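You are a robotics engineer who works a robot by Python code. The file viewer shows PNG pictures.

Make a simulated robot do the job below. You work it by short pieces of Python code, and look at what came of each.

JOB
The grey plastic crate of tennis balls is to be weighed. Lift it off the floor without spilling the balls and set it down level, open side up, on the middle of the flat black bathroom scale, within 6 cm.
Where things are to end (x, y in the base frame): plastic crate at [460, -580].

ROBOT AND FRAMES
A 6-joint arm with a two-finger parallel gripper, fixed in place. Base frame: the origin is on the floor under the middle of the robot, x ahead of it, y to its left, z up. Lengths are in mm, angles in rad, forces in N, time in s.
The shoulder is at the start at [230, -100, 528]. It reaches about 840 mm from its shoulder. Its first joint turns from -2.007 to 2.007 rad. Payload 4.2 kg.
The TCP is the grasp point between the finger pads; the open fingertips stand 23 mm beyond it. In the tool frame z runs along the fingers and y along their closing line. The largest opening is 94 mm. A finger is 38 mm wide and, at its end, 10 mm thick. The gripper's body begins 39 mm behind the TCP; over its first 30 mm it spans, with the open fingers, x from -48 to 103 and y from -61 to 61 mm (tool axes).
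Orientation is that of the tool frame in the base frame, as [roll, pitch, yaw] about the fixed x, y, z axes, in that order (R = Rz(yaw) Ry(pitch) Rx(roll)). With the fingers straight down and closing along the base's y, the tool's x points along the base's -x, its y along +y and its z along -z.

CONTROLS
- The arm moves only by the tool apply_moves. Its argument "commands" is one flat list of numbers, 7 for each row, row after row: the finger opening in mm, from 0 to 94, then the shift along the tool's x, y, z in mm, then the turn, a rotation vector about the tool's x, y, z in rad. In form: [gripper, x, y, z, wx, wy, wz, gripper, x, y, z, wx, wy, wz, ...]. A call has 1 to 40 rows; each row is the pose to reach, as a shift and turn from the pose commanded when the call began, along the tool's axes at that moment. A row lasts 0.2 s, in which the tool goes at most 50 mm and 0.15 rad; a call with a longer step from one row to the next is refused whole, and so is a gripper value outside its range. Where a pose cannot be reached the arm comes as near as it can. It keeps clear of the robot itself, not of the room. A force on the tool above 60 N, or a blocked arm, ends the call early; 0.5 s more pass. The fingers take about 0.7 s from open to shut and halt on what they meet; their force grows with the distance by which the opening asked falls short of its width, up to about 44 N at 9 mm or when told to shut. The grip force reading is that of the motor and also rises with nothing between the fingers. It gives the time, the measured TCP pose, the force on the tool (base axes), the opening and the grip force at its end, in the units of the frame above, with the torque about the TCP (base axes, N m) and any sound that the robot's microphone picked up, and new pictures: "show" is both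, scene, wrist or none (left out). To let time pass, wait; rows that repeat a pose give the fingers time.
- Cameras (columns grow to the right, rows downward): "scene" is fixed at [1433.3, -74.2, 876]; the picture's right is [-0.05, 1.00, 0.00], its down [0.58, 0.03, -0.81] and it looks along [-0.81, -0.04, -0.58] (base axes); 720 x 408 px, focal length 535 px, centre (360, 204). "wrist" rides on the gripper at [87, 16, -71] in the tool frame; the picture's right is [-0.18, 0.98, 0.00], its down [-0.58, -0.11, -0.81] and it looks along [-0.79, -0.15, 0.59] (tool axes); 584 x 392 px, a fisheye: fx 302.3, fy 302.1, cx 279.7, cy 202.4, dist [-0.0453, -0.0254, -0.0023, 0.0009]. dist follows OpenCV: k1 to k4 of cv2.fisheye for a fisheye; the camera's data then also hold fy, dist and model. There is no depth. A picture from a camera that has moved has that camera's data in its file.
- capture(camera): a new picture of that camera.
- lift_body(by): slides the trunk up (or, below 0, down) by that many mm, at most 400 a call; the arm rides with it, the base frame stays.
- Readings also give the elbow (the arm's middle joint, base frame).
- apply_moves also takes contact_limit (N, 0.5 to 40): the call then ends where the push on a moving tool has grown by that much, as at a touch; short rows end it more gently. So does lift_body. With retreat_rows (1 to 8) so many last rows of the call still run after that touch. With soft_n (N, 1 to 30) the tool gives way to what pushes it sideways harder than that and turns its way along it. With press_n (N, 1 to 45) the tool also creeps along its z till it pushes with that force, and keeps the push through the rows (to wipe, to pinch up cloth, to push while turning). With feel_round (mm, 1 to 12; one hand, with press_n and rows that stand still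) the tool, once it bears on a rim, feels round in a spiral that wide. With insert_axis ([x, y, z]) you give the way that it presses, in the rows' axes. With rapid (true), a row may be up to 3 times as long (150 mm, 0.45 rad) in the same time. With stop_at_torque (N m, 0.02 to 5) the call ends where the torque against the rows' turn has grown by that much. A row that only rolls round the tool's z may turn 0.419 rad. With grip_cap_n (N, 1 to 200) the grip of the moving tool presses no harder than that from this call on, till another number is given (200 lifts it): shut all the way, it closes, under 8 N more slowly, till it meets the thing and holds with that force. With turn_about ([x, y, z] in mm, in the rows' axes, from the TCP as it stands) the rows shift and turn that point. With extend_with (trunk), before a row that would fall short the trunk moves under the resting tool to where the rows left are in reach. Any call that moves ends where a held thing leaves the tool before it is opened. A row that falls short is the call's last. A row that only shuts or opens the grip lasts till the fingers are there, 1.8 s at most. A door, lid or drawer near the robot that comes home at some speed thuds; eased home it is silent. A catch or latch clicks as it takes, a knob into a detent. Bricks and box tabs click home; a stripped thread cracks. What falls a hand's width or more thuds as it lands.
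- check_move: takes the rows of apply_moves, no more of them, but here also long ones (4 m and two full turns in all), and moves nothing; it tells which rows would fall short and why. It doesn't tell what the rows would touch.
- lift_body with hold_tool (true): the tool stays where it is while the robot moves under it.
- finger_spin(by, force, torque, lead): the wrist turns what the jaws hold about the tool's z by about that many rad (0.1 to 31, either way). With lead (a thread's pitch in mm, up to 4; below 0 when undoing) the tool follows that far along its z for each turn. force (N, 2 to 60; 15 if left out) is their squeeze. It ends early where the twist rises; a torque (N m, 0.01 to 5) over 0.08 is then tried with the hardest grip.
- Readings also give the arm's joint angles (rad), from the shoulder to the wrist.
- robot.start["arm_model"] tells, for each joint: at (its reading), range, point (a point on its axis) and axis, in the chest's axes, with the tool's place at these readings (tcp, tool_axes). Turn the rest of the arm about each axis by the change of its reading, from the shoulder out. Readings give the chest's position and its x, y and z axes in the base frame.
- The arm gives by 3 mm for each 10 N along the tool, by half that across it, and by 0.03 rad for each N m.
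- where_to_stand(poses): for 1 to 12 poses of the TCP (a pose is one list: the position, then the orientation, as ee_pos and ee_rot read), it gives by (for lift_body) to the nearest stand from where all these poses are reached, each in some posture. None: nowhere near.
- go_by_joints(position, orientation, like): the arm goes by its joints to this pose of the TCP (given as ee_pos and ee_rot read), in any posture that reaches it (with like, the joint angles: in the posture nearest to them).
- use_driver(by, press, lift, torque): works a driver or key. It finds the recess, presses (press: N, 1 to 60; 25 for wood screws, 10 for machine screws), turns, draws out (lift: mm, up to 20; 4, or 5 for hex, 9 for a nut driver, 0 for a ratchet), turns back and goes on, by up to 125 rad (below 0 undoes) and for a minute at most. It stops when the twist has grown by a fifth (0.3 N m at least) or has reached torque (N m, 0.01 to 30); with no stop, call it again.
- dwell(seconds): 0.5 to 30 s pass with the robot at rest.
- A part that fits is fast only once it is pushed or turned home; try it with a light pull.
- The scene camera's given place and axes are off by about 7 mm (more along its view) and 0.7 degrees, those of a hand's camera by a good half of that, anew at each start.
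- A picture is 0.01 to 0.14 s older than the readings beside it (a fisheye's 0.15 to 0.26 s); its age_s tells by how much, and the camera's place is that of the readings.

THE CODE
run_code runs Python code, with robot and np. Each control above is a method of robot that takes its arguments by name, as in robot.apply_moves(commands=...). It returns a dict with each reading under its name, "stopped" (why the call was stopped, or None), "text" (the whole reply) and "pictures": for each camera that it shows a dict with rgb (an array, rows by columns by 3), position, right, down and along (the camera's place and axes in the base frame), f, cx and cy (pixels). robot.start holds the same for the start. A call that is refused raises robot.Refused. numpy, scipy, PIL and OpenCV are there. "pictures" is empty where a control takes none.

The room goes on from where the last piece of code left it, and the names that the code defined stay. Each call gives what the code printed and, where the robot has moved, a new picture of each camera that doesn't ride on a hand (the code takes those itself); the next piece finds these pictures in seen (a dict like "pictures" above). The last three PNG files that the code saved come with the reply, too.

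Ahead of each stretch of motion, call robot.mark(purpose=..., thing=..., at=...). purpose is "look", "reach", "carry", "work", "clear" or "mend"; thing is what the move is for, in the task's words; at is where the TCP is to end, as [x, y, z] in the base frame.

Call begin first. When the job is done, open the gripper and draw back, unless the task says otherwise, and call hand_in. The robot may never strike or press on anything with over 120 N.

Request:
begin()

```text
The code runs in /workdir/runs/start0.
time: 0.0
ee_pos: [344.2, -322.7, 263.9]
ee_rot: [3.14, 0.001, 3.141]
ft_force: [-0.1, 0.5, -0.7]
moment: [0.0, 0.02, -0.02]
grip_width: 94.0
gripper_force: 0.0
joint angles: [1.096, 0.775, 0.0, 2.548, 0.0, -0.182, -1.096]
elbow: [353.4, -342.0, 752.2]
trunk travel left (down, up): [-123.0, 867.0]
chest position: [230.5, 0.2, 526.8]
chest axes: [[1.0, 0.0, 0.0], [0.0, 1.0, 0.0001], [0.0, -0.0001, 1.0]]
at 0 s; pictures: scene
```

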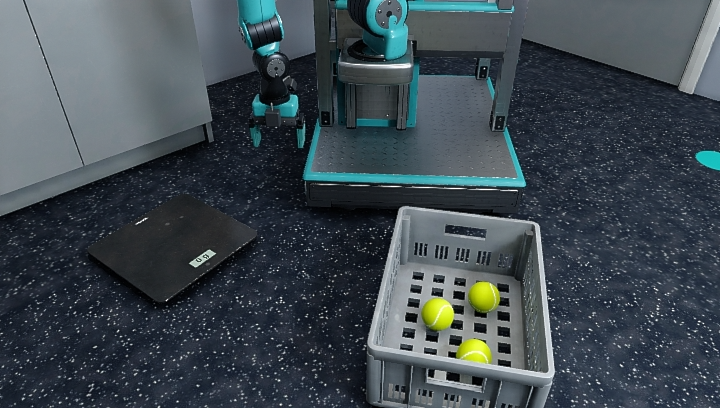

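```python
from PIL import Image
import cv2
s=robot.start
for k,v in s.items():
    if k not in('pictures','text'): print(k,v)
for k,p in s['pictures'].items():
    print(k,{a:b for a,b in p.items() if a!='rgb'})
sc=robot.capture(camera='scene')['pictures']['scene']
wr=robot.capture(camera='wrist')['pictures']['wrist']
print({a:b for a,b in wr.items() if a!='rgb'})
Image.fromarray(sc['rgb']).resize((1800,1020),Image.LANCZOS).save('s.png')
Image.fromarray(sc['rgb'][190:408,340:580]).resize((1200,1090),Image.LANCZOS).save('c.png')
Image.fromarray(wr['rgb']).resize((1168,784),Image.LANCZOS).save('w.png')
```

```text
stopped None
time 0.0
ee_pos [344.2, -322.7, 263.9]
ee_rot [3.14, 0.001, 3.141]
ft_force [-0.1, 0.5, -0.7]
moment [0.0, 0.02, -0.02]
grip_width 94.0
gripper_force 0.0
joint angles [1.096, 0.775, 0.0, 2.548, 0.0, -0.182, -1.096]
elbow [353.4, -342.0, 752.2]
trunk travel left (down, up) [-123.0, 867.0]
chest position [230.5, 0.2, 526.8]
chest axes [[1.0, 0.0, 0.0], [0.0, 1.0, 0.0001], [0.0, -0.0001, 1.0]]
arm_model {'at': [1.09607, 0.7744, 0.0, 2.54801, 0.0, -0.18082, -1.09607], 'range': [[-1.95477, 1.95477], [-0.31416, 2.70526], [0.0, 0.0], [0.03491, 2.56563], [-1.46608, 1.46608], [-2.00713, 2.00713], [-3.00197, 3.00197]], 'point': [[0.0, -100.0, -99.9], [0.0, -99.9, 0.1], [33.5, -165.2, 75.1], [123.7, -340.7, 224.6], [120.9, -335.2, -12.3], [114.6, -323.0, -87.1], [114.6, -323.1, -157.1]], 'axis': [[0.0, -0.0001, -1.0], [0.8895, 0.457, 0.0], [0.0, 0.0, 0.0], [0.8895, 0.457, 0.0], [-0.4496, 0.875, 0.1798], [0.8895, 0.457, 0.0], [0.0001, -0.0001, -1.0]], 'slides': [False, False, False, False, False, False, False], 'tcp': [114.6, -323.1, -264.1], 'tool_axes': [[-1.0, 0.0001, -0.0001], [0.0001, 1.0, -0.0001], [0.0001, -0.0001, -1.0]]}
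scene {'position': array([1433.3,  -74.2,  876. ]), 'right': array([-0.0477,  0.9989,  0.    ]), 'down': array([ 0.5832,  0.0279, -0.8118]), 'along': array([-0.8109, -0.0388, -0.5839]), 'f': 535.3, 'cx': 360.0, 'cy': 204.0, 'age_s': 0.094}
wrist {'position': array([ 257.4, -306.5,  336.4]), 'right': array([ 1.856e-01,  9.826e-01, -2.000e-04]), 'down': array([ 0.5816, -0.1096,  0.8061]), 'along': array([ 0.792 , -0.1497, -0.5918]), 'f': 302.3, 'cx': 279.7, 'cy': 202.4, 'fy': 302.1, 'dist': array([-0.0453, -0.0254, -0.0023,  0.0009]), 'model': 'fisheye', 'age_s': 0.244}
{'position': array([ 257.4, -306.5,  336.4]), 'right': array([ 1.856e-01,  9.826e-01, -2.000e-04]), 'down': array([ 0.5816, -0.1096,  0.8061]), 'along': array([ 0.792 , -0.1497, -0.5918]), 'f': 302.3, 'cx': 279.7, 'cy': 202.4, 'fy': 302.1, 'dist': array([-0.0453, -0.0254, -0.0023,  0.0009]), 'model': 'fisheye', 'age_s': 0.244}
at 0 s; pictures: s.png, c.png, w.png
```

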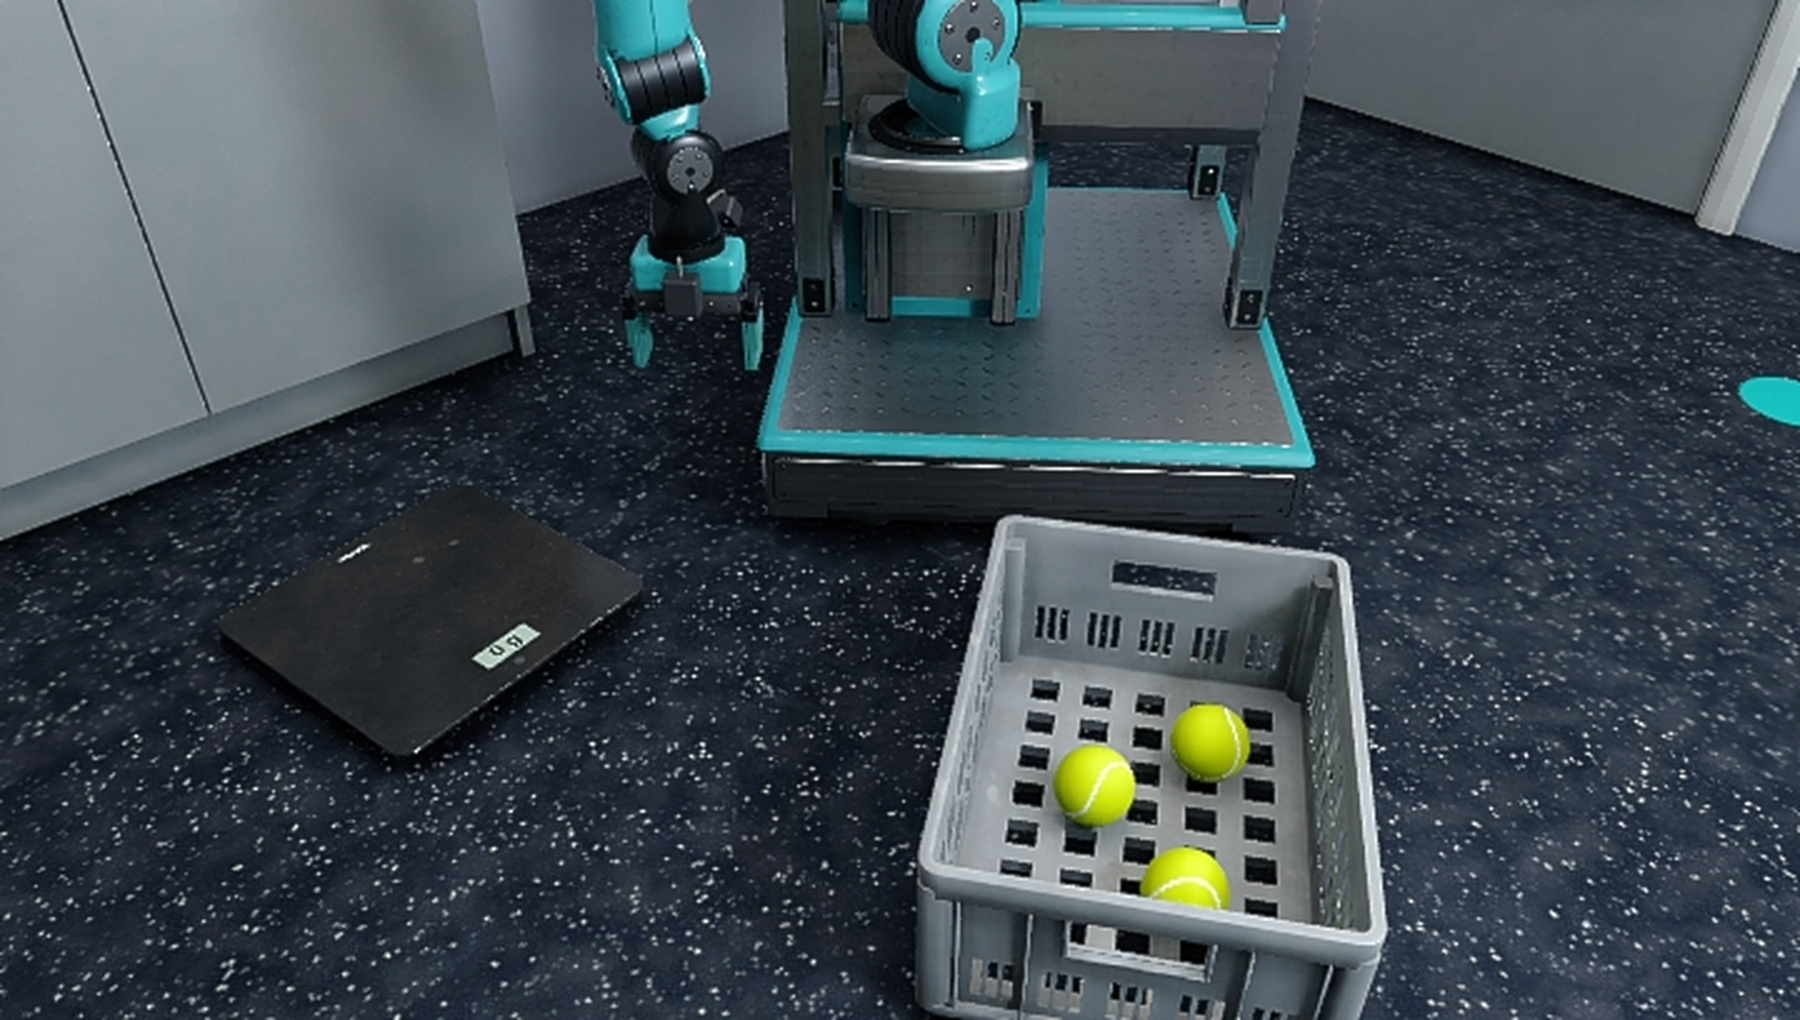

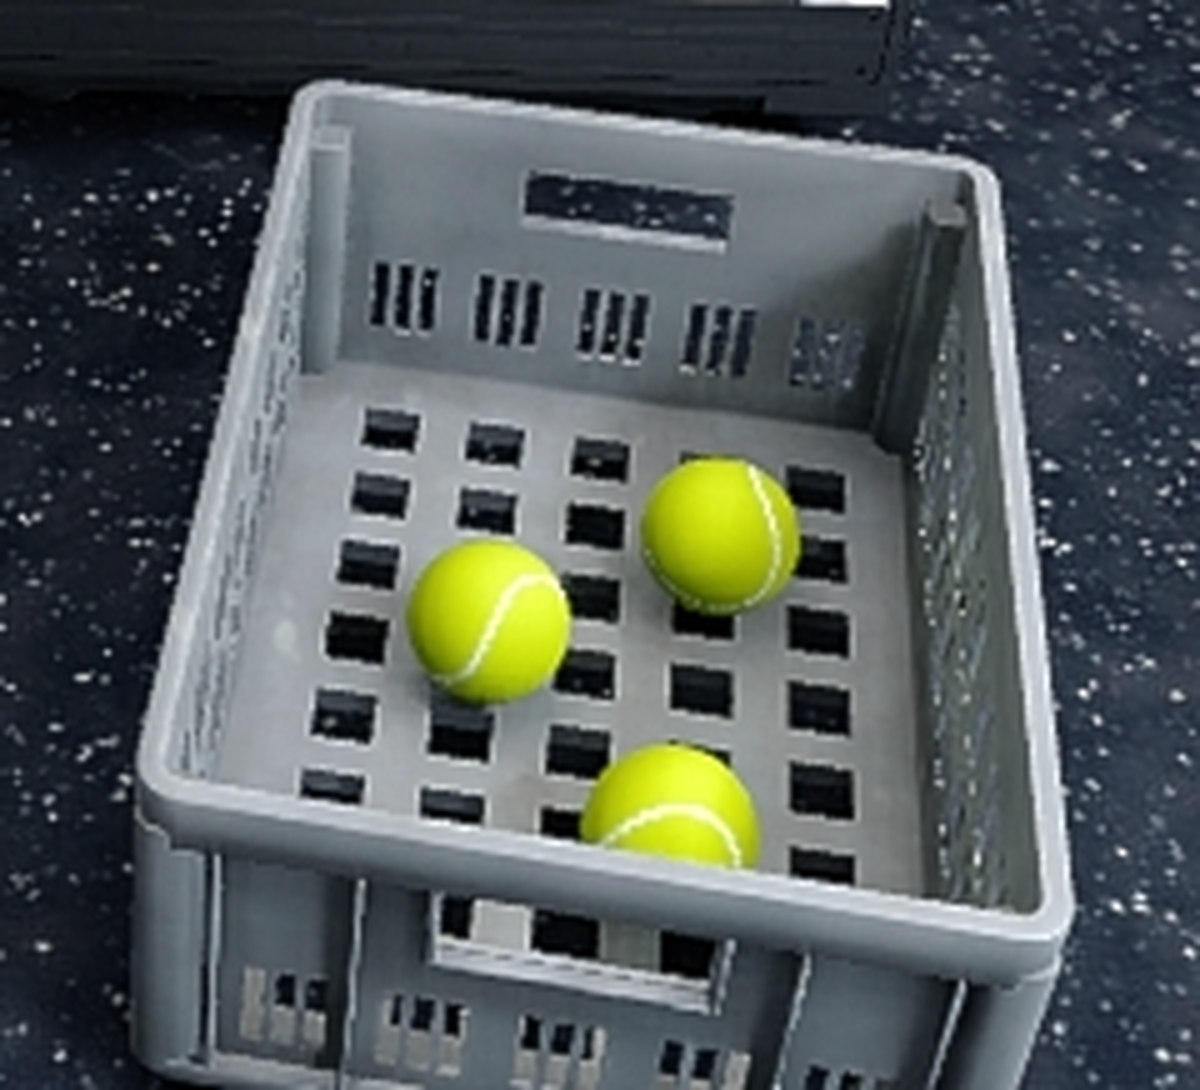

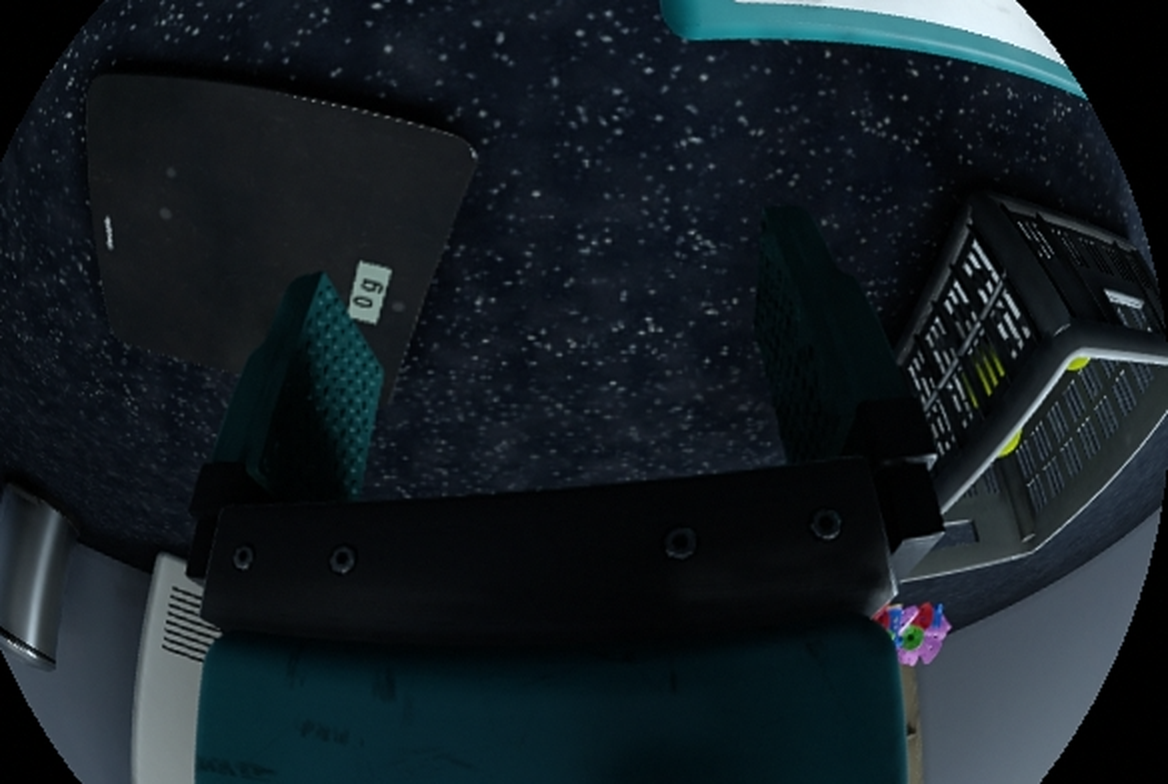

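```python
from scipy.spatial.transform import Rotation as Rot
def ray(p,u,v):
    if 'dist' in p:
        K=np.array([[p['f'],0,p['cx']],[0,p['fy'],p['cy']],[0,0,1]])
        x,y=(u-p['cx'])/p['f'],(v-p['cy'])/p['fy']
        td=np.hypot(x,y); th=td; k=p['dist']
        for i in range(30):
            f=th*(1+k[0]*th**2+k[1]*th**4+k[2]*th**6+k[3]*th**8)-td
            d=1+3*k[0]*th**2+5*k[1]*th**4+7*k[2]*th**6+9*k[3]*th**8
            th-=f/d
        c=np.array([np.sin(th)*x/td,np.sin(th)*y/td,np.cos(th)])
    else:
        c=np.array([(u-p['cx'])/p['f'],(v-p['cy'])/p['f'],1]); c/=np.linalg.norm(c)
    return np.array(p['position'],float), c[0]*np.array(p['right'])+c[1]*np.array(p['down'])+c[2]*np.array(p['along'])
def proj(p,X):
    d=np.array(X,float)-p['position']; c=np.array([d@p['right'],d@p['down'],d@p['along']])
    if 'dist' in p:
        r=np.hypot(c[0],c[1]); th=np.arctan2(r,c[2]); k=p['dist']
        td=th*(1+k[0]*th**2+k[1]*th**4+k[2]*th**6+k[3]*th**8)
        return np.array([p['cx']+p['f']*td*c[0]/r,p['cy']+p['fy']*td*c[1]/r])
    return np.array([p['cx']+p['f']*c[0]/c[2],p['cy']+p['f']*c[1]/c[2]])
def atz(p,u,v,z):
    o,d=ray(p,u,v); return o+d*(z-o[2])/d[2]
def tri(*rs):
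    A=np.zeros((3,3));b=np.zeros(3)
    for o,d in rs:
        M=np.eye(3)-np.outer(d,d);A+=M;b+=M@o
    X=np.linalg.solve(A,b)
    return X,[np.linalg.norm(np.cross(X-o,d)) for o,d in rs]
np.set_printoptions(precision=1,suppress=True)
C=lambda u,v:(340+(u+.5)/5-.5,190+(v+.5)/5-.5)
W=lambda u,v:((u+.5)/2-.5,(v+.5)/2-.5)
S=lambda u,v:((u+.5)/2.5-.5,(v+.5)/2.5-.5)
print(tri(ray(sc,*C(305,88)),ray(wr,*W(1070,342))))
print('scale corner',tri(ray(sc,*S(642,581)),ray(wr,*W(474,146))))
print('scale corner',tri(ray(sc,*S(458,486)),ray(wr,*W(93,80))))
print('disp',tri(ray(sc,*S(506,647)),ray(wr,*W(370,292))))
for z in (140,150,160,170,180):
    P=[atz(sc,*C(*q),z) for q in [(297,76),(997,160),(1082,945),(130,790)]]
    print(z,P,[round(np.linalg.norm(P[i]-P[(i+1)%4])) for i in range(4)])
for z in (20,25,30):
    P=[atz(sc,*S(*q),z) for q in [(458,481),(649,580),(402,760),(213,630)]]
    print(z,P,np.mean(P,0),[round(np.linalg.norm(P[i]-P[(i+1)%4])) for i in range(4)])
g=lambda im:(255*(im/255.)**0.55).astype(np.uint8)
Image.fromarray(g(wr['rgb'][80:310,420:584])).resize((984,1380),Image.LANCZOS).save('w.png')
Image.fromarray(g(sc['rgb'][180:320,70:270])).resize((1200,840),Image.LANCZOS).save('c.png')
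```

```text
(array([475.9, -38. , 171.6]), [np.float64(10.86602187385522), np.float64(10.865706410776163)])
scale corner (array([ 406.8, -381.8,   42.1]), [np.float64(0.7933964917753803), np.float64(0.7945762199761466)])
scale corner (array([ 257.5, -610.9,   42.1]), [np.float64(4.667510567453834), np.float64(4.668241007350762)])
disp (array([ 504.2, -489.6,   35.6]), [np.float64(1.2815430415220046), np.float64(1.2826081312840565)])
140 [array([410. , -31.4, 140. ]), array([459.7, 282.8, 140. ]), array([879.9, 217.2, 140. ]), array([832. , -93.4, 140. ])] [318, 425, 314, 427]
150 [array([423.9, -32. , 150. ]), array([473. , 277.9, 150. ]), array([887.4, 213.3, 150. ]), array([840.2, -93.1, 150. ])] [314, 419, 310, 421]
160 [array([437.8, -32.6, 160. ]), array([486.2, 273.1, 160. ]), array([894.9, 209.3, 160. ]), array([848.3, -92.8, 160. ])] [309, 414, 306, 415]
170 [array([451.7, -33.2, 170. ]), array([499.4, 268.2, 170. ]), array([902.4, 205.3, 170. ]), array([856.5, -92.6, 170. ])] [305, 408, 301, 409]
180 [array([465.6, -33.7, 180. ]), array([512.6, 263.4, 180. ]), array([910. , 201.4, 180. ]), array([864.7, -92.3, 180. ])] [301, 402, 297, 403]
20 [array([ 210.9, -633.8,   20. ]), array([ 377.8, -382.3,   20. ]), array([ 636.2, -546.8,   20. ]), array([ 475.3, -791.2,   20. ])] [ 425.1 -588.5   20. ] [302, 306, 293, 308]
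25 [array([ 218. , -630.5,   25. ]), array([ 384. , -380.5,   25. ]), array([ 640.9, -544.1,   25. ]), array([ 480.9, -787. ,   25. ])] [ 431.  -585.5   25. ] [300, 305, 291, 306]
30 [array([ 225.1, -627.2,   30. ]), array([ 390.2, -378.7,   30. ]), array([ 645.5, -541.3,   30. ]), array([ 486.5, -782.8,   30. ])] [ 436.8 -582.5   30. ] [298, 303, 289, 304]
at 0 s; pictures: w.png, c.png
```

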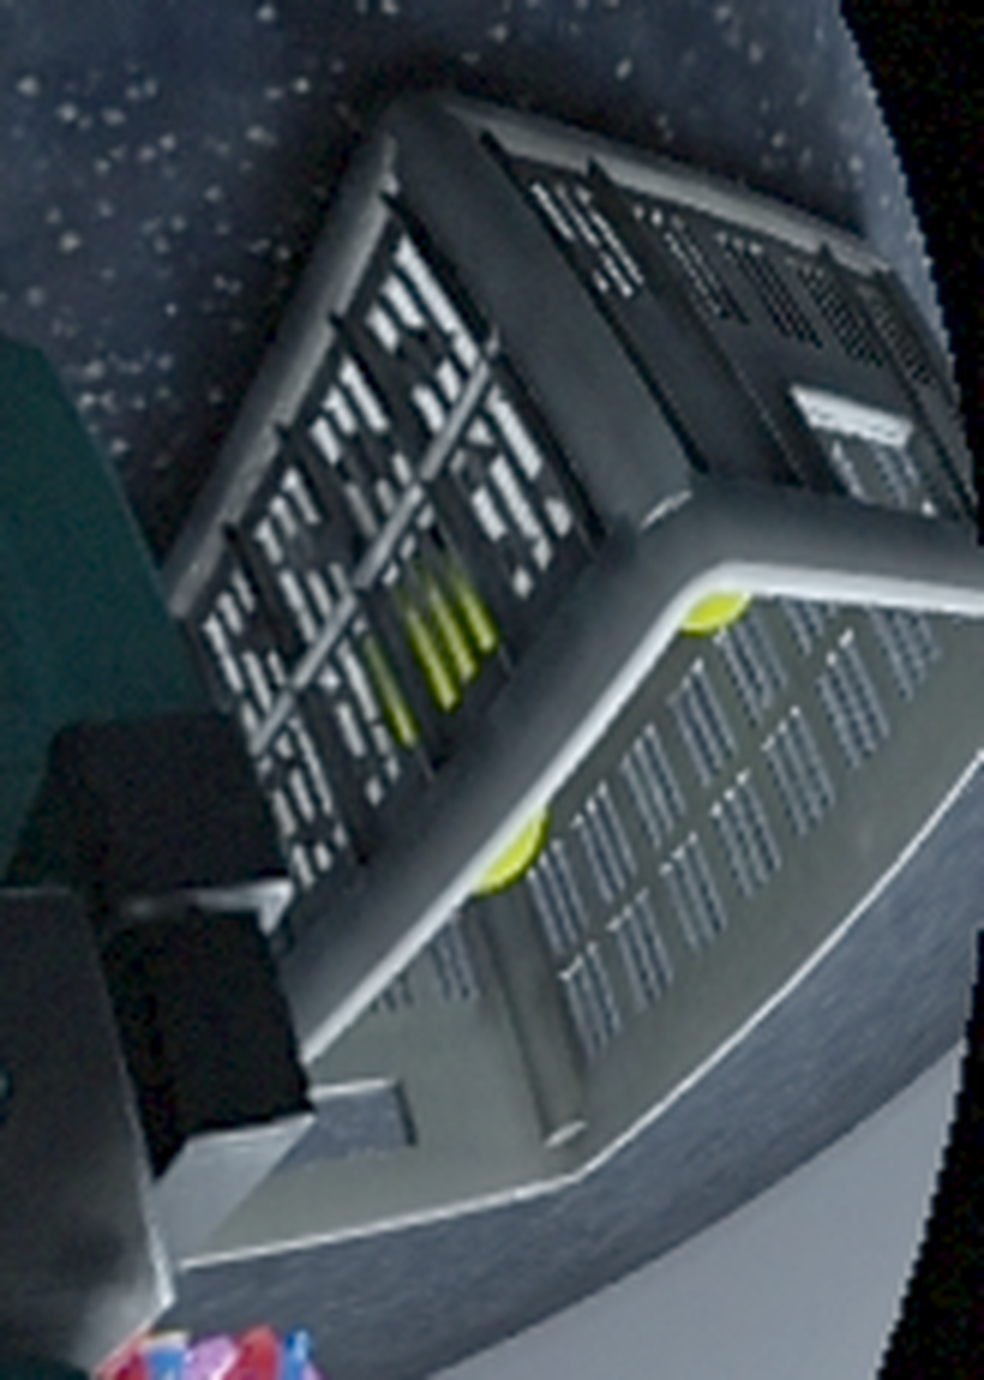

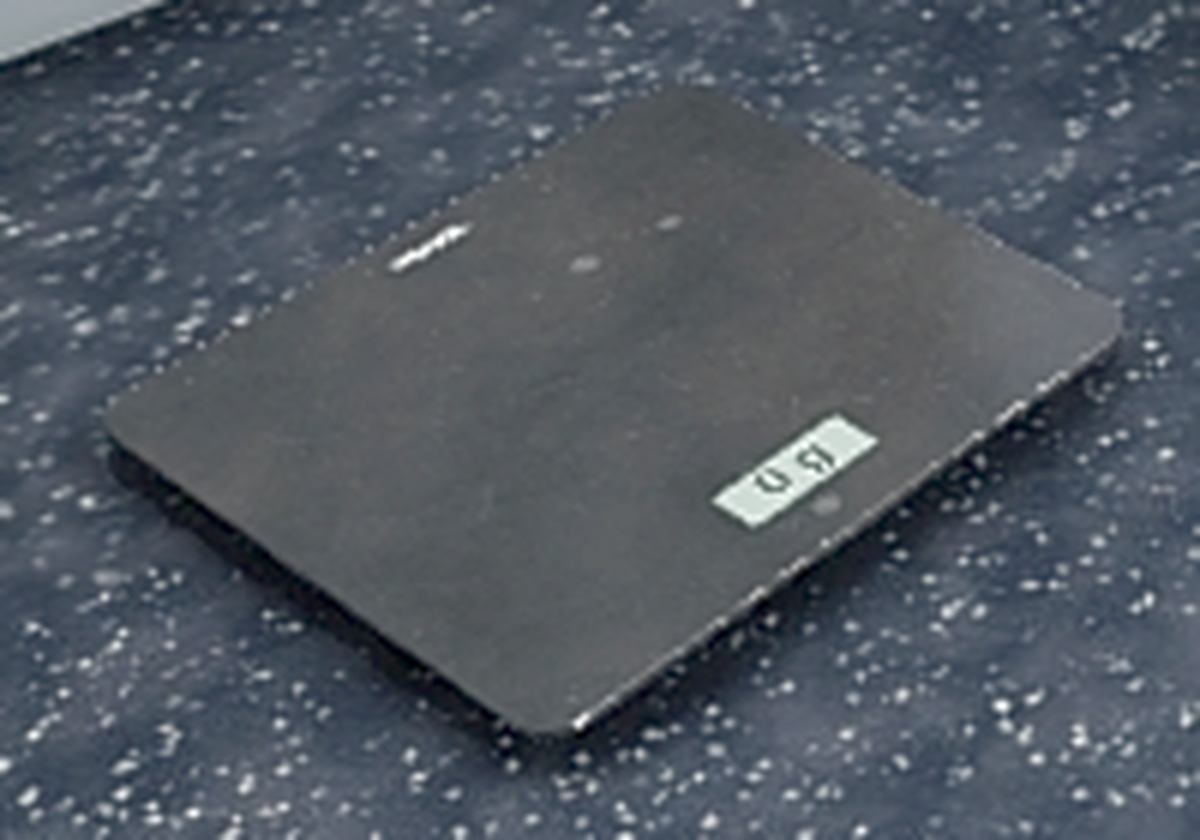

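```python
from scipy.optimize import least_squares
def adj(p,d):
    q=dict(p); R=Rot.from_rotvec(d[3:6]).as_matrix()
    q['position']=p['position']+d[:3]
    for k in('right','down','along'): q[k]=R@p[k]
    return q
W6=lambda u,v:(420+(u+.5)/6-.5,80+(v+.5)/6-.5)
S6=lambda u,v:(70+(u+.5)/6-.5,180+(v+.5)/6-.5)
pairs=[(S6(794,471),W(370,292)),(S6(430,248),W(108,232)),(S6(584,264),W(166,213)),(S6(668,222),W(171,173)),(S6(825,503),W(398,307))]
def cp(c,a,b,z): # c: x,y,yaw,L,Wd,H
    return np.array([c[0]+a*c[3]/2*np.cos(c[2])-b*c[4]/2*np.sin(c[2]),c[1]+a*c[3]/2*np.sin(c[2])+b*c[4]/2*np.cos(c[2]),z])
def lined(p,uv,A,B):
    o,d=ray(p,*uv); n=np.cross(A-o,B-o); n/=np.linalg.norm(n); return p['f']*(n@d)
def res(x):
    s_=adj(sc,x[:6]); w_=adj(wr,x[6:12]); c=x[12:18]; zs=x[18]; r=[]
    r+=list(x[:3]/6)+list(x[3:6]/0.009)+list(x[6:9]/3)+list(x[9:12]/0.006)+[(zs-26)/5]
    for a,b in pairs: r+=list((proj(s_,atz(w_,*b,zs))-a)/0.5)
    H=c[5]
    for (a,b),q in zip([(-1,-1),(-1,1),(1,1),(1,-1)],[(297,76),(997,160),(1082,945),(130,790)]):
        r+=list((proj(s_,cp(c,a,b,H))-C(*q))/0.8)
    for q in [(665,615),(500,838),(305,1040)]: r.append(lined(w_,W6(*q),cp(c,-1,-1,H),cp(c,1,-1,H))/1.)
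    for q in [(780,563),(975,588)]: r.append(lined(w_,W6(*q),cp(c,-1,-1,H),cp(c,-1,1,H))/1.)
    for q in [(640,1135),(800,975),(960,790)]: r.append(lined(w_,W6(*q),cp(c,-1,1,H),cp(c,1,1,H))/1.)
    for q in [(200,1268),(520,1198)]: r.append(lined(w_,W6(*q),cp(c,1,-1,H),cp(c,1,1,H))/1.)
    m=np.mean([atz(s_,*S(*q),zs) for q in [(458,481),(649,580),(402,760),(213,630)]],0)
    r+=list((m[:2]-[460,-580])/6)
    return np.array(r)
x0=np.r_[np.zeros(12),690,85,-.146,400,300,170,26]
o=least_squares(res,x0,x_scale=np.r_[[1]*3,[.001]*3,[1]*3,[.001]*3,1,1,.001,1,1,1,1])
np.set_printoptions(precision=3,suppress=True)
print(o.x,o.cost); print(o.fun)
sc2=adj(sc,o.x[:6]); cr=o.x[12:18]
print('grasp',cp(cr,0,-1,cr[5]))
P=[atz(sc2,*S(*q),o.x[18]) for q in [(458,481),(649,580),(402,760),(213,630)]];print(P,np.mean(P,0))
print('cab',atz(sc2,*S(0,541),0),atz(sc2,*S(533,353),0),'plat',atz(sc2,*S(765,515),20))
im=cv2.resize(sc['rgb'][80:160,230:330],None,fx=10,fy=10,interpolation=cv2.INTER_LANCZOS4)
for cam,col in((sc,(255,0,0)),(sc2,(255,255,0))):
  for dy in(-47,47):
    for dx in(-10,10):
        u,v=proj(cam,[344.2+dx,-322.7+dy,263.9-23]); cv2.circle(im,(int((u-230+.5)*10),int((v-80+.5)*10)),4,col,-1)
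Image.fromarray(im).save('c.png')
Image.fromarray(g(wr['rgb'])).resize((1752,1176),Image.LANCZOS).save('w.png')
```

```text
[  0.596  -2.882  -3.361  -0.     -0.013   0.003  -0.432   1.286   1.554
   0.001  -0.004   0.003 699.911  79.368  -0.148 396.186 298.219 168.912
  24.018] 6.622318572335287
[ 0.099 -0.48  -0.56  -0.024 -1.409  0.282 -0.144  0.429  0.518  0.146
 -0.632  0.425 -0.396  1.394 -0.904 -0.345 -0.547  0.503  0.247 -0.596
  0.973 -0.947  0.307  0.281  0.316 -0.114 -0.137  0.098 -0.057 -0.457
  0.04  -0.16  -0.514  1.361 -0.116  0.222 -0.52   0.608 -0.093  0.239
  0.296  0.189 -0.377]
grasp [677.913 -68.11  168.912]
[array([ 255.323, -625.282,   24.018]), array([ 414.92 , -380.642,   24.018]), array([ 664.617, -542.429,   24.018]), array([ 509.673, -780.685,   24.018])] [ 461.133 -582.26    24.018]
cab [  355.315 -1093.562     0.   ] [ -68.897 -634.655    0.   ] plat [ 295.764 -280.313   20.   ]
at 0 s; pictures: c.png, w.png
```

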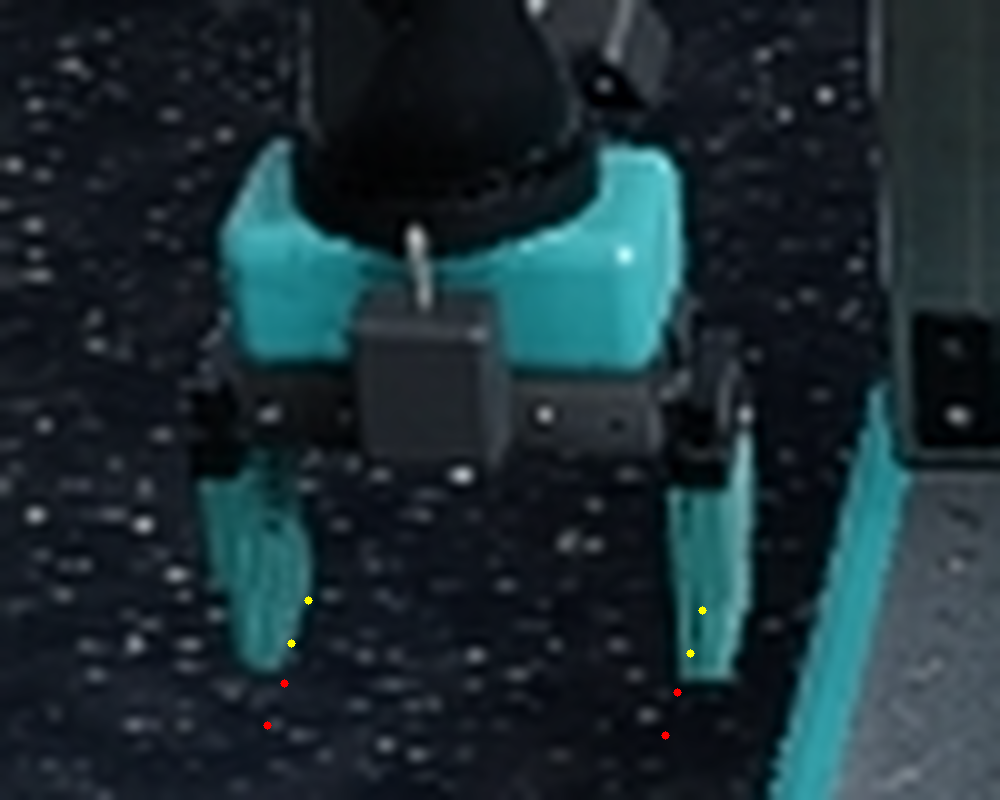

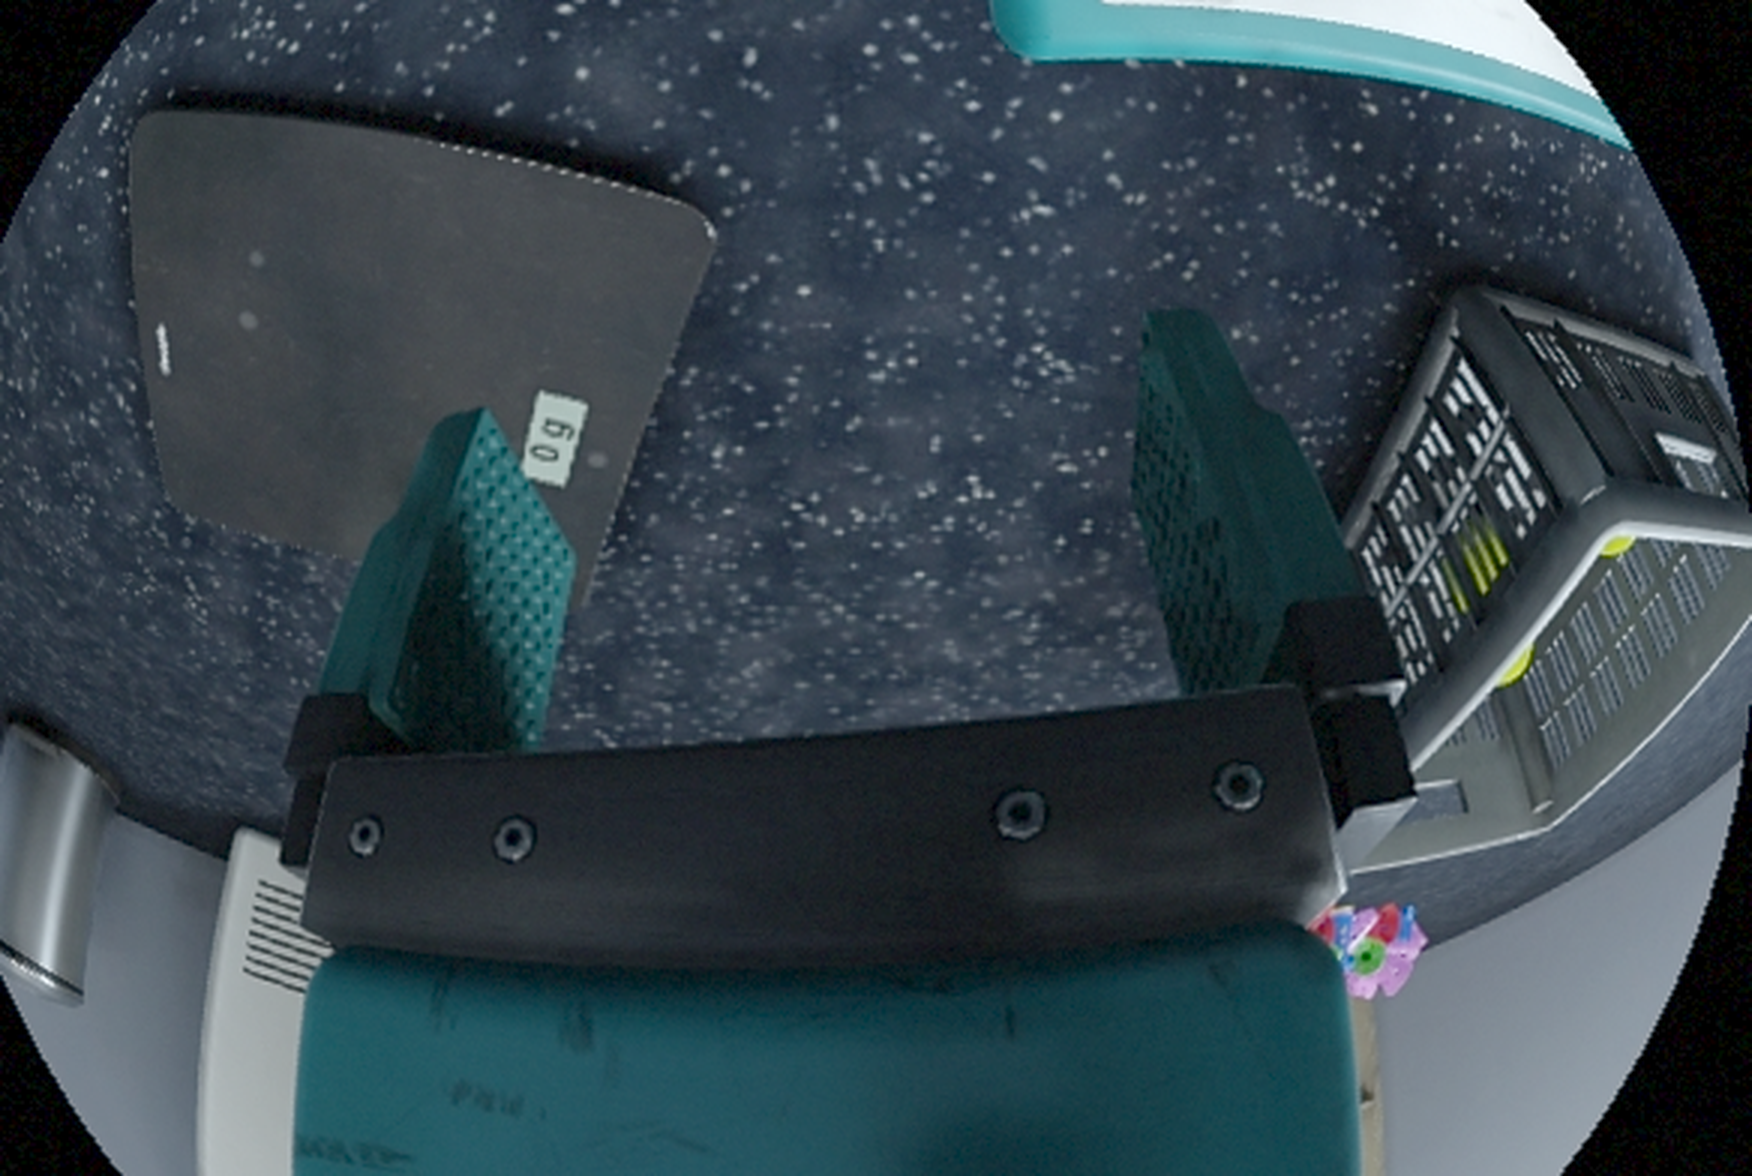

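```python
R0=np.diag([-1.,1,-1])
def Rz(a): return Rot.from_rotvec([0,0,a]).as_matrix()
cmd={'p':np.array(s['ee_pos']),'R':Rot.from_euler('xyz',s['ee_rot']).as_matrix()}
def rows(poses):
    out=[]
    for gw,p,R in poses:
        out+=[float(gw)]+list(map(float,cmd['R'].T@(np.array(p)-cmd['p'])))+list(map(float,Rot.from_matrix(cmd['R'].T@R).as_rotvec()))
    return out
def show(r):
    for k in('stopped','time','ee_pos','ee_rot','ft_force','moment','grip_width','gripper_force','joint angles'): print(k,r.get(k))
def go(poses,**kw):
    r=robot.apply_moves(commands=rows(poses),**kw)
    if r['stopped']: cmd['p']=np.array(r['ee_pos']);cmd['R']=Rot.from_euler('xyz',r['ee_rot']).as_matrix()
    else: cmd['p']=np.array(poses[-1][1],float);cmd['R']=poses[-1][2]
    print(r['text']); return r
ease=lambda t:0.5-0.5*np.cos(np.pi*t)
def line(p,R,n,g0,g1,p0=None,Ra=None):
    p0=cmd['p'] if p0 is None else p0; Ra=cmd['R'] if Ra is None else Ra
    w=Rot.from_matrix(R@Ra.T).as_rotvec()
    return [(g0+(g1-g0)*ease(i/n),p0+(np.array(p)-p0)*ease(i/n),Rot.from_rotvec(w*ease(i/n)).as_matrix()@Ra) for i in range(1,n+1)]
Rg=Rz(-0.148)@R0
print(robot.check_move(commands=rows([(60,[678,-62,225],Rg),(60,[678,-62,137],Rg),(0,[678,-62,280],Rg),(0,[560,-420,280],Rz(-.36)@R0),(0,[382,-702,280],Rz(-.565)@R0),(0,[382,-702,160],Rz(-.565)@R0)]))['text'])
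robot.mark(purpose='reach',thing='plastic crate',at=[678,-62,138])
r=go(line([678,-62,222],Rg,15,94,60))
w1=robot.capture(camera='wrist')['pictures']['wrist']
Image.fromarray(g(w1['rgb'])).resize((1752,1176),Image.LANCZOS).save('w.png')
```

```text
every row is in reach
time: 3.5
ee_pos: [678.9, -61.8, 220.1]
ee_rot: [-3.14, 0.001, 2.996]
ft_force: [0.2, 0.7, 0.5]
moment: [-0.02, 0.03, 0.0]
grip_width: 61.1
gripper_force: 0.1
joint angles: [-0.087, 1.019, 0.0, 1.799, 0.003, 0.321, 0.232]
elbow: [545.8, -72.5, 680.2]
joints allow a turn about the tool's z of: [2.618, -3.142]
trunk travel left (down, up): [-123.0, 867.0]
chest position: [230.5, 0.3, 526.8]
chest axes: [[1.0, 0.0, -0.0001], [0.0, 1.0, 0.0001], [0.0001, -0.0001, 1.0]]
at 4 s; pictures: scene, w.png
```

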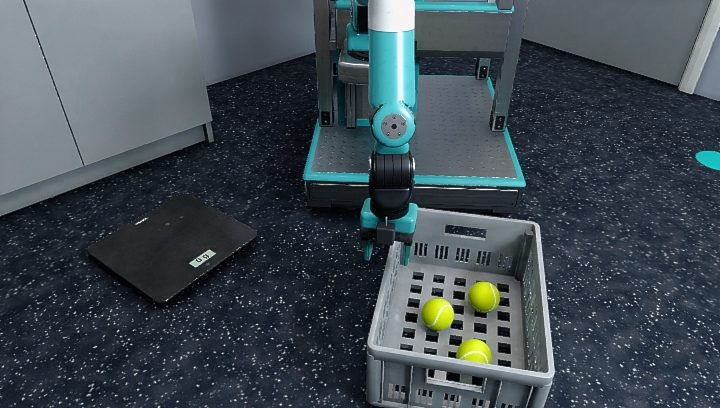

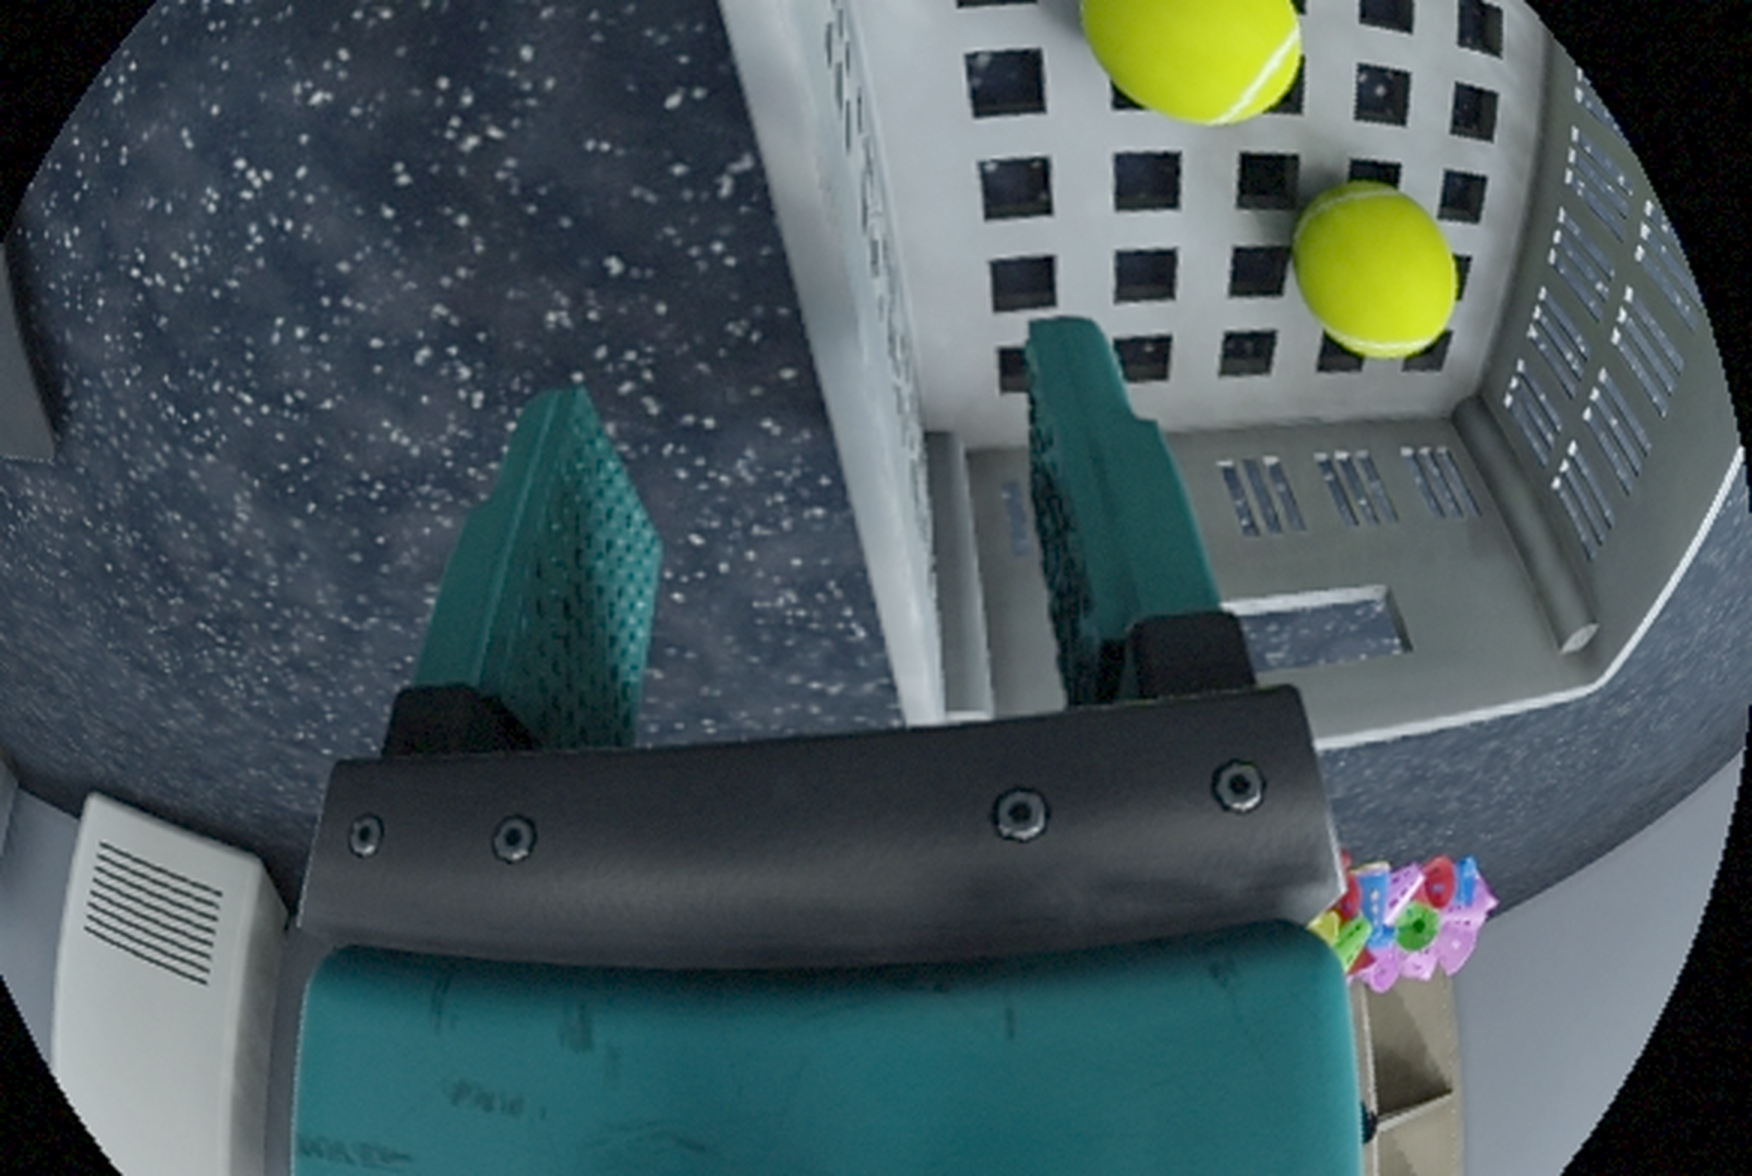

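```python
W3=lambda u,v:((u+.5)/3-.5,(v+.5)/3-.5)
def wadj(p,x,R):
    Rr=R@R0.T
    return adj(p,np.r_[Rr@x[6:9],Rr@x[9:12]])
def res2(x):
    r=list(res(x)); c=x[12:18];H=c[5]; w_=wadj(w1,x,Rg); s_=adj(sc,x[:6])
    for q in [(722,15),(768,200),(822,400),(873,600),(903,715)]: r.append(lined(w_,W3(*q),cp(c,-1,-1,H-2),cp(c,1,-1,H-2)))
    for q in [(1340,746),(1560,709)]: r.append(lined(w_,W3(*q),cp(c,1,-1,H),cp(c,1,1,H)))
    for q in [(1640,623),(1730,475)]: r.append(lined(w_,W3(*q),cp(c,-1,1,H),cp(c,1,1,H)))
    for a,b in [(C(671,832),W3(1375,268)),(C(343,713),W3(1015,187)),(C(356,637),W3(1004,82)),(C(579,750),W3(1268,180)),(C(821,789),W3(1461,196))]:
        X,e=tri(ray(s_,*a),ray(w_,*b)); r+=list((proj(s_,X)-a)/.5)
    return np.array(r)
for a,b in [(C(671,832),W3(1375,268)),(C(343,713),W3(1015,187)),(C(356,637),W3(1004,82)),(C(579,750),W3(1268,180)),(C(821,789),W3(1461,196))]:
    print(tri(ray(sc2,*a),ray(wadj(w1,o.x,Rg),*b)))
o2=least_squares(res2,o.x,x_scale=np.r_[[1]*3,[.001]*3,[1]*3,[.001]*3,1,1,.001,1,1,1,1])
print(o2.x,o2.cost);print(o2.fun)
cr=o2.x[12:18];print(cp(cr,0,-1,cr[5]))
w_=wadj(w1,o2.x,Rg)
for q in [(722,15),(768,200),(822,400),(873,600),(903,715),(785,15),(825,200),(868,400),(925,715)]: print(q,atz(w_,*W3(*q),cr[5]))
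sc2=adj(sc,o2.x[:6])
balls=[atz(sc2,*C(*q),43) for q in[(671,832),(488,622),(720,535)]];print(balls)
Image.fromarray(seen['scene']['rgb'][190:408,340:580]).resize((1200,1090),Image.LANCZOS).save('c.png')
```

```text
(array([784.393, 104.577,  45.569]), [np.float64(1.0753319024171237), np.float64(1.074956925303591)])
(array([731.257, -19.131,  42.233]), [np.float64(1.09711917704382), np.float64(1.0966662005369872)])
(array([693.572, -13.458,  44.313]), [np.float64(1.3950649601987937), np.float64(1.3946696831320264)])
(array([745.329,  69.292,  40.816]), [np.float64(4.148261390836625), np.float64(4.147962110927499)])
(array([760.179, 158.414,  38.262]), [np.float64(6.837055000702403), np.float64(6.836741576865406)])
[  3.887  -2.399  -5.001  -0.009  -0.014  -0.003  -1.093   1.152   2.631
   0.001  -0.     -0.003 706.016  78.755  -0.158 396.416 296.687 166.461
  22.163] 33.89289407076335
[ 0.648 -0.4   -0.833 -0.989 -1.56  -0.367 -0.364  0.384  0.877  0.232
 -0.019 -0.578 -0.767  1.575 -1.264 -0.555 -0.057  0.337  0.392 -0.808
  0.934 -0.716 -0.125  1.622  0.122  0.825 -1.15  -0.043 -0.237  0.08
  0.448 -0.349 -0.612  1.355 -0.654 -0.407 -0.906  0.054 -0.831  0.25
  0.228 -0.183 -0.92  -0.74   0.513  0.009 -0.016 -0.45  -1.25   1.611
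  0.946 -1.271  3.306 -1.304 -0.158 -0.043 -0.393 -0.039 -2.234  0.528
 -3.817  1.884]
[682.678 -67.741 166.461]
(722, 15) [620.503 -57.137 166.461]
(768, 200) [653.327 -62.959 166.461]
(822, 400) [696.494 -69.586 166.461]
(873, 600) [759.026 -79.531 166.461]
(903, 715) [814.989 -88.056 166.461]
(785, 15) [623.902 -48.9   166.461]
(825, 200) [656.435 -54.562 166.461]
(868, 400) [699.294 -61.499 166.461]
(925, 715) [817.177 -82.033 166.461]
[array([791.607, 100.342,  43.   ]), array([690.148,  39.268,  43.   ]), array([638.409, 139.968,  43.   ])]
at 4 s; pictures: c.png
```

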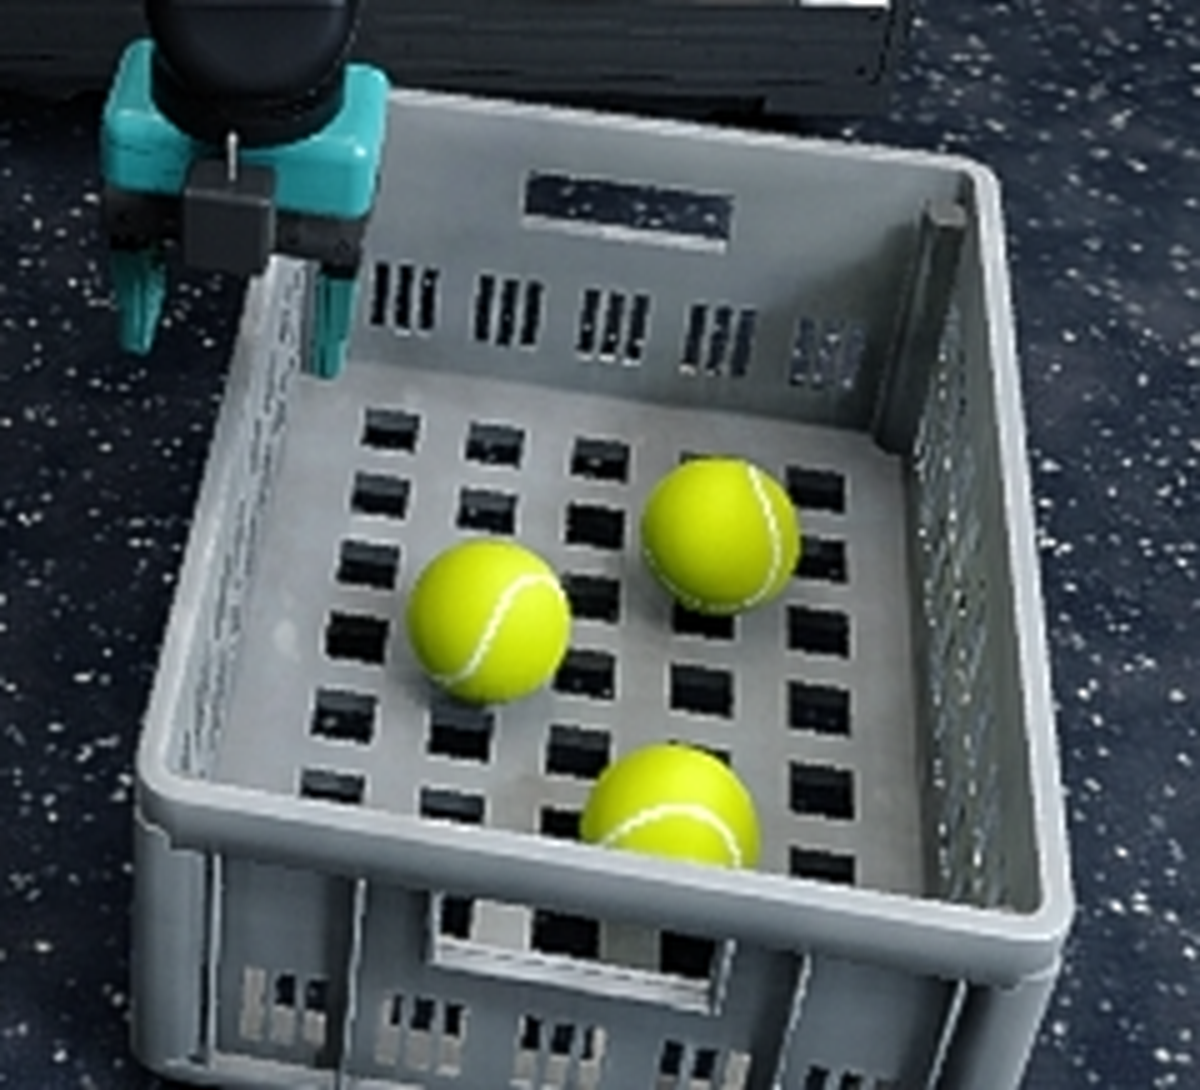

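```python
prs=[(C(671,832),W3(1375,268)),(C(343,713),W3(1004,82)),(C(821,789),W3(1474,110)),(C(819,706),W3(1481,27))]
def res2(x):
    r=list(res(x)); c=x[12:18];H=c[5]; w_=wadj(w1,x,Rg); s_=adj(sc,x[:6])
    for q in [(722,15),(768,200),(822,400),(873,600),(903,715)]: r.append(lined(w_,W3(*q),cp(c,-1,-1,H-2),cp(c,1,-1,H-2)))
    for q in [(1340,746),(1560,709)]: r.append(lined(w_,W3(*q),cp(c,1,-1,H),cp(c,1,1,H)))
    for q in [(1640,623),(1730,475)]: r.append(lined(w_,W3(*q),cp(c,-1,1,H),cp(c,1,1,H)))
    for a,b in prs:
        X,e=tri(ray(s_,*a),ray(w_,*b)); r+=list((proj(s_,X)-a)/.5)
    for sg,q in((-1,C(135,352)),(1,C(327,377))):
        r+=list((proj(s_,np.array([678.9,-61.8,220.1])+Rg@[-13,sg*35.5,23])-q)/np.array([.7,2]))
    return np.array(r)
o2=least_squares(res2,o.x,x_scale=np.r_[[1]*3,[.001]*3,[1]*3,[.001]*3,1,1,.001,1,1,1,1])
print(o2.x,o2.cost);print(o2.fun)
cr=o2.x[12:18];print(cp(cr,0,-1,cr[5]))
sc2=adj(sc,o2.x[:6]);w_=wadj(w1,o2.x,Rg)
for a,b in prs: print(tri(ray(sc2,*a),ray(w_,*b)))
P=[atz(sc2,*S(*q),o2.x[18]) for q in [(458,481),(649,580),(402,760),(213,630)]];print(P,np.mean(P,0))
```

```text
[  1.365   0.742  -2.774   0.001  -0.01    0.004  -2.663   1.73    3.487
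   0.002  -0.003   0.007 697.52   82.516  -0.148 397.868 297.266 170.006
  26.007] 17.83787234577404
[ 0.227  0.124 -0.462  0.092 -1.112  0.472 -0.888  0.577  1.162  0.354
 -0.489  1.228  0.001  1.346 -1.233 -0.404 -0.312  0.321  0.406 -0.921
  1.194 -0.961 -0.107  0.796  0.619 -0.587  0.322 -0.852  0.45  -0.353
  0.28  -0.059 -0.503  1.283  0.231  0.307 -0.914  0.19  -0.531  0.234
  0.274 -0.057  0.032 -0.598  0.62   0.074  0.006 -0.454 -0.669  2.135
  2.543  0.787  0.424 -0.221  0.6   -0.046  0.582 -0.422  0.522 -0.434
  0.711 -0.841 -0.393 -0.772]
[675.605 -64.492 170.006]
(array([781.98 , 107.614,  46.896]), [np.float64(0.48968329742014566), np.float64(0.48892614124307326)])
(array([703.764, -11.929,  14.351]), [np.float64(0.6770351222586093), np.float64(0.6761427182802924)])
(array([731.554, 177.079,  13.9  ]), [np.float64(0.7510747793379436), np.float64(0.7503640184901632)])
(array([690.871, 182.5  ,  16.064]), [np.float64(0.7338845567755649), np.float64(0.7330801756252936)])
[array([ 253.121, -623.576,   26.007]), array([ 412.728, -378.258,   26.007]), array([ 663.761, -539.348,   26.007]), array([ 509.012, -778.058,   26.007])] [ 459.656 -579.81    26.007]
at 4 s; pictures: none, as the robot has not moved
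```

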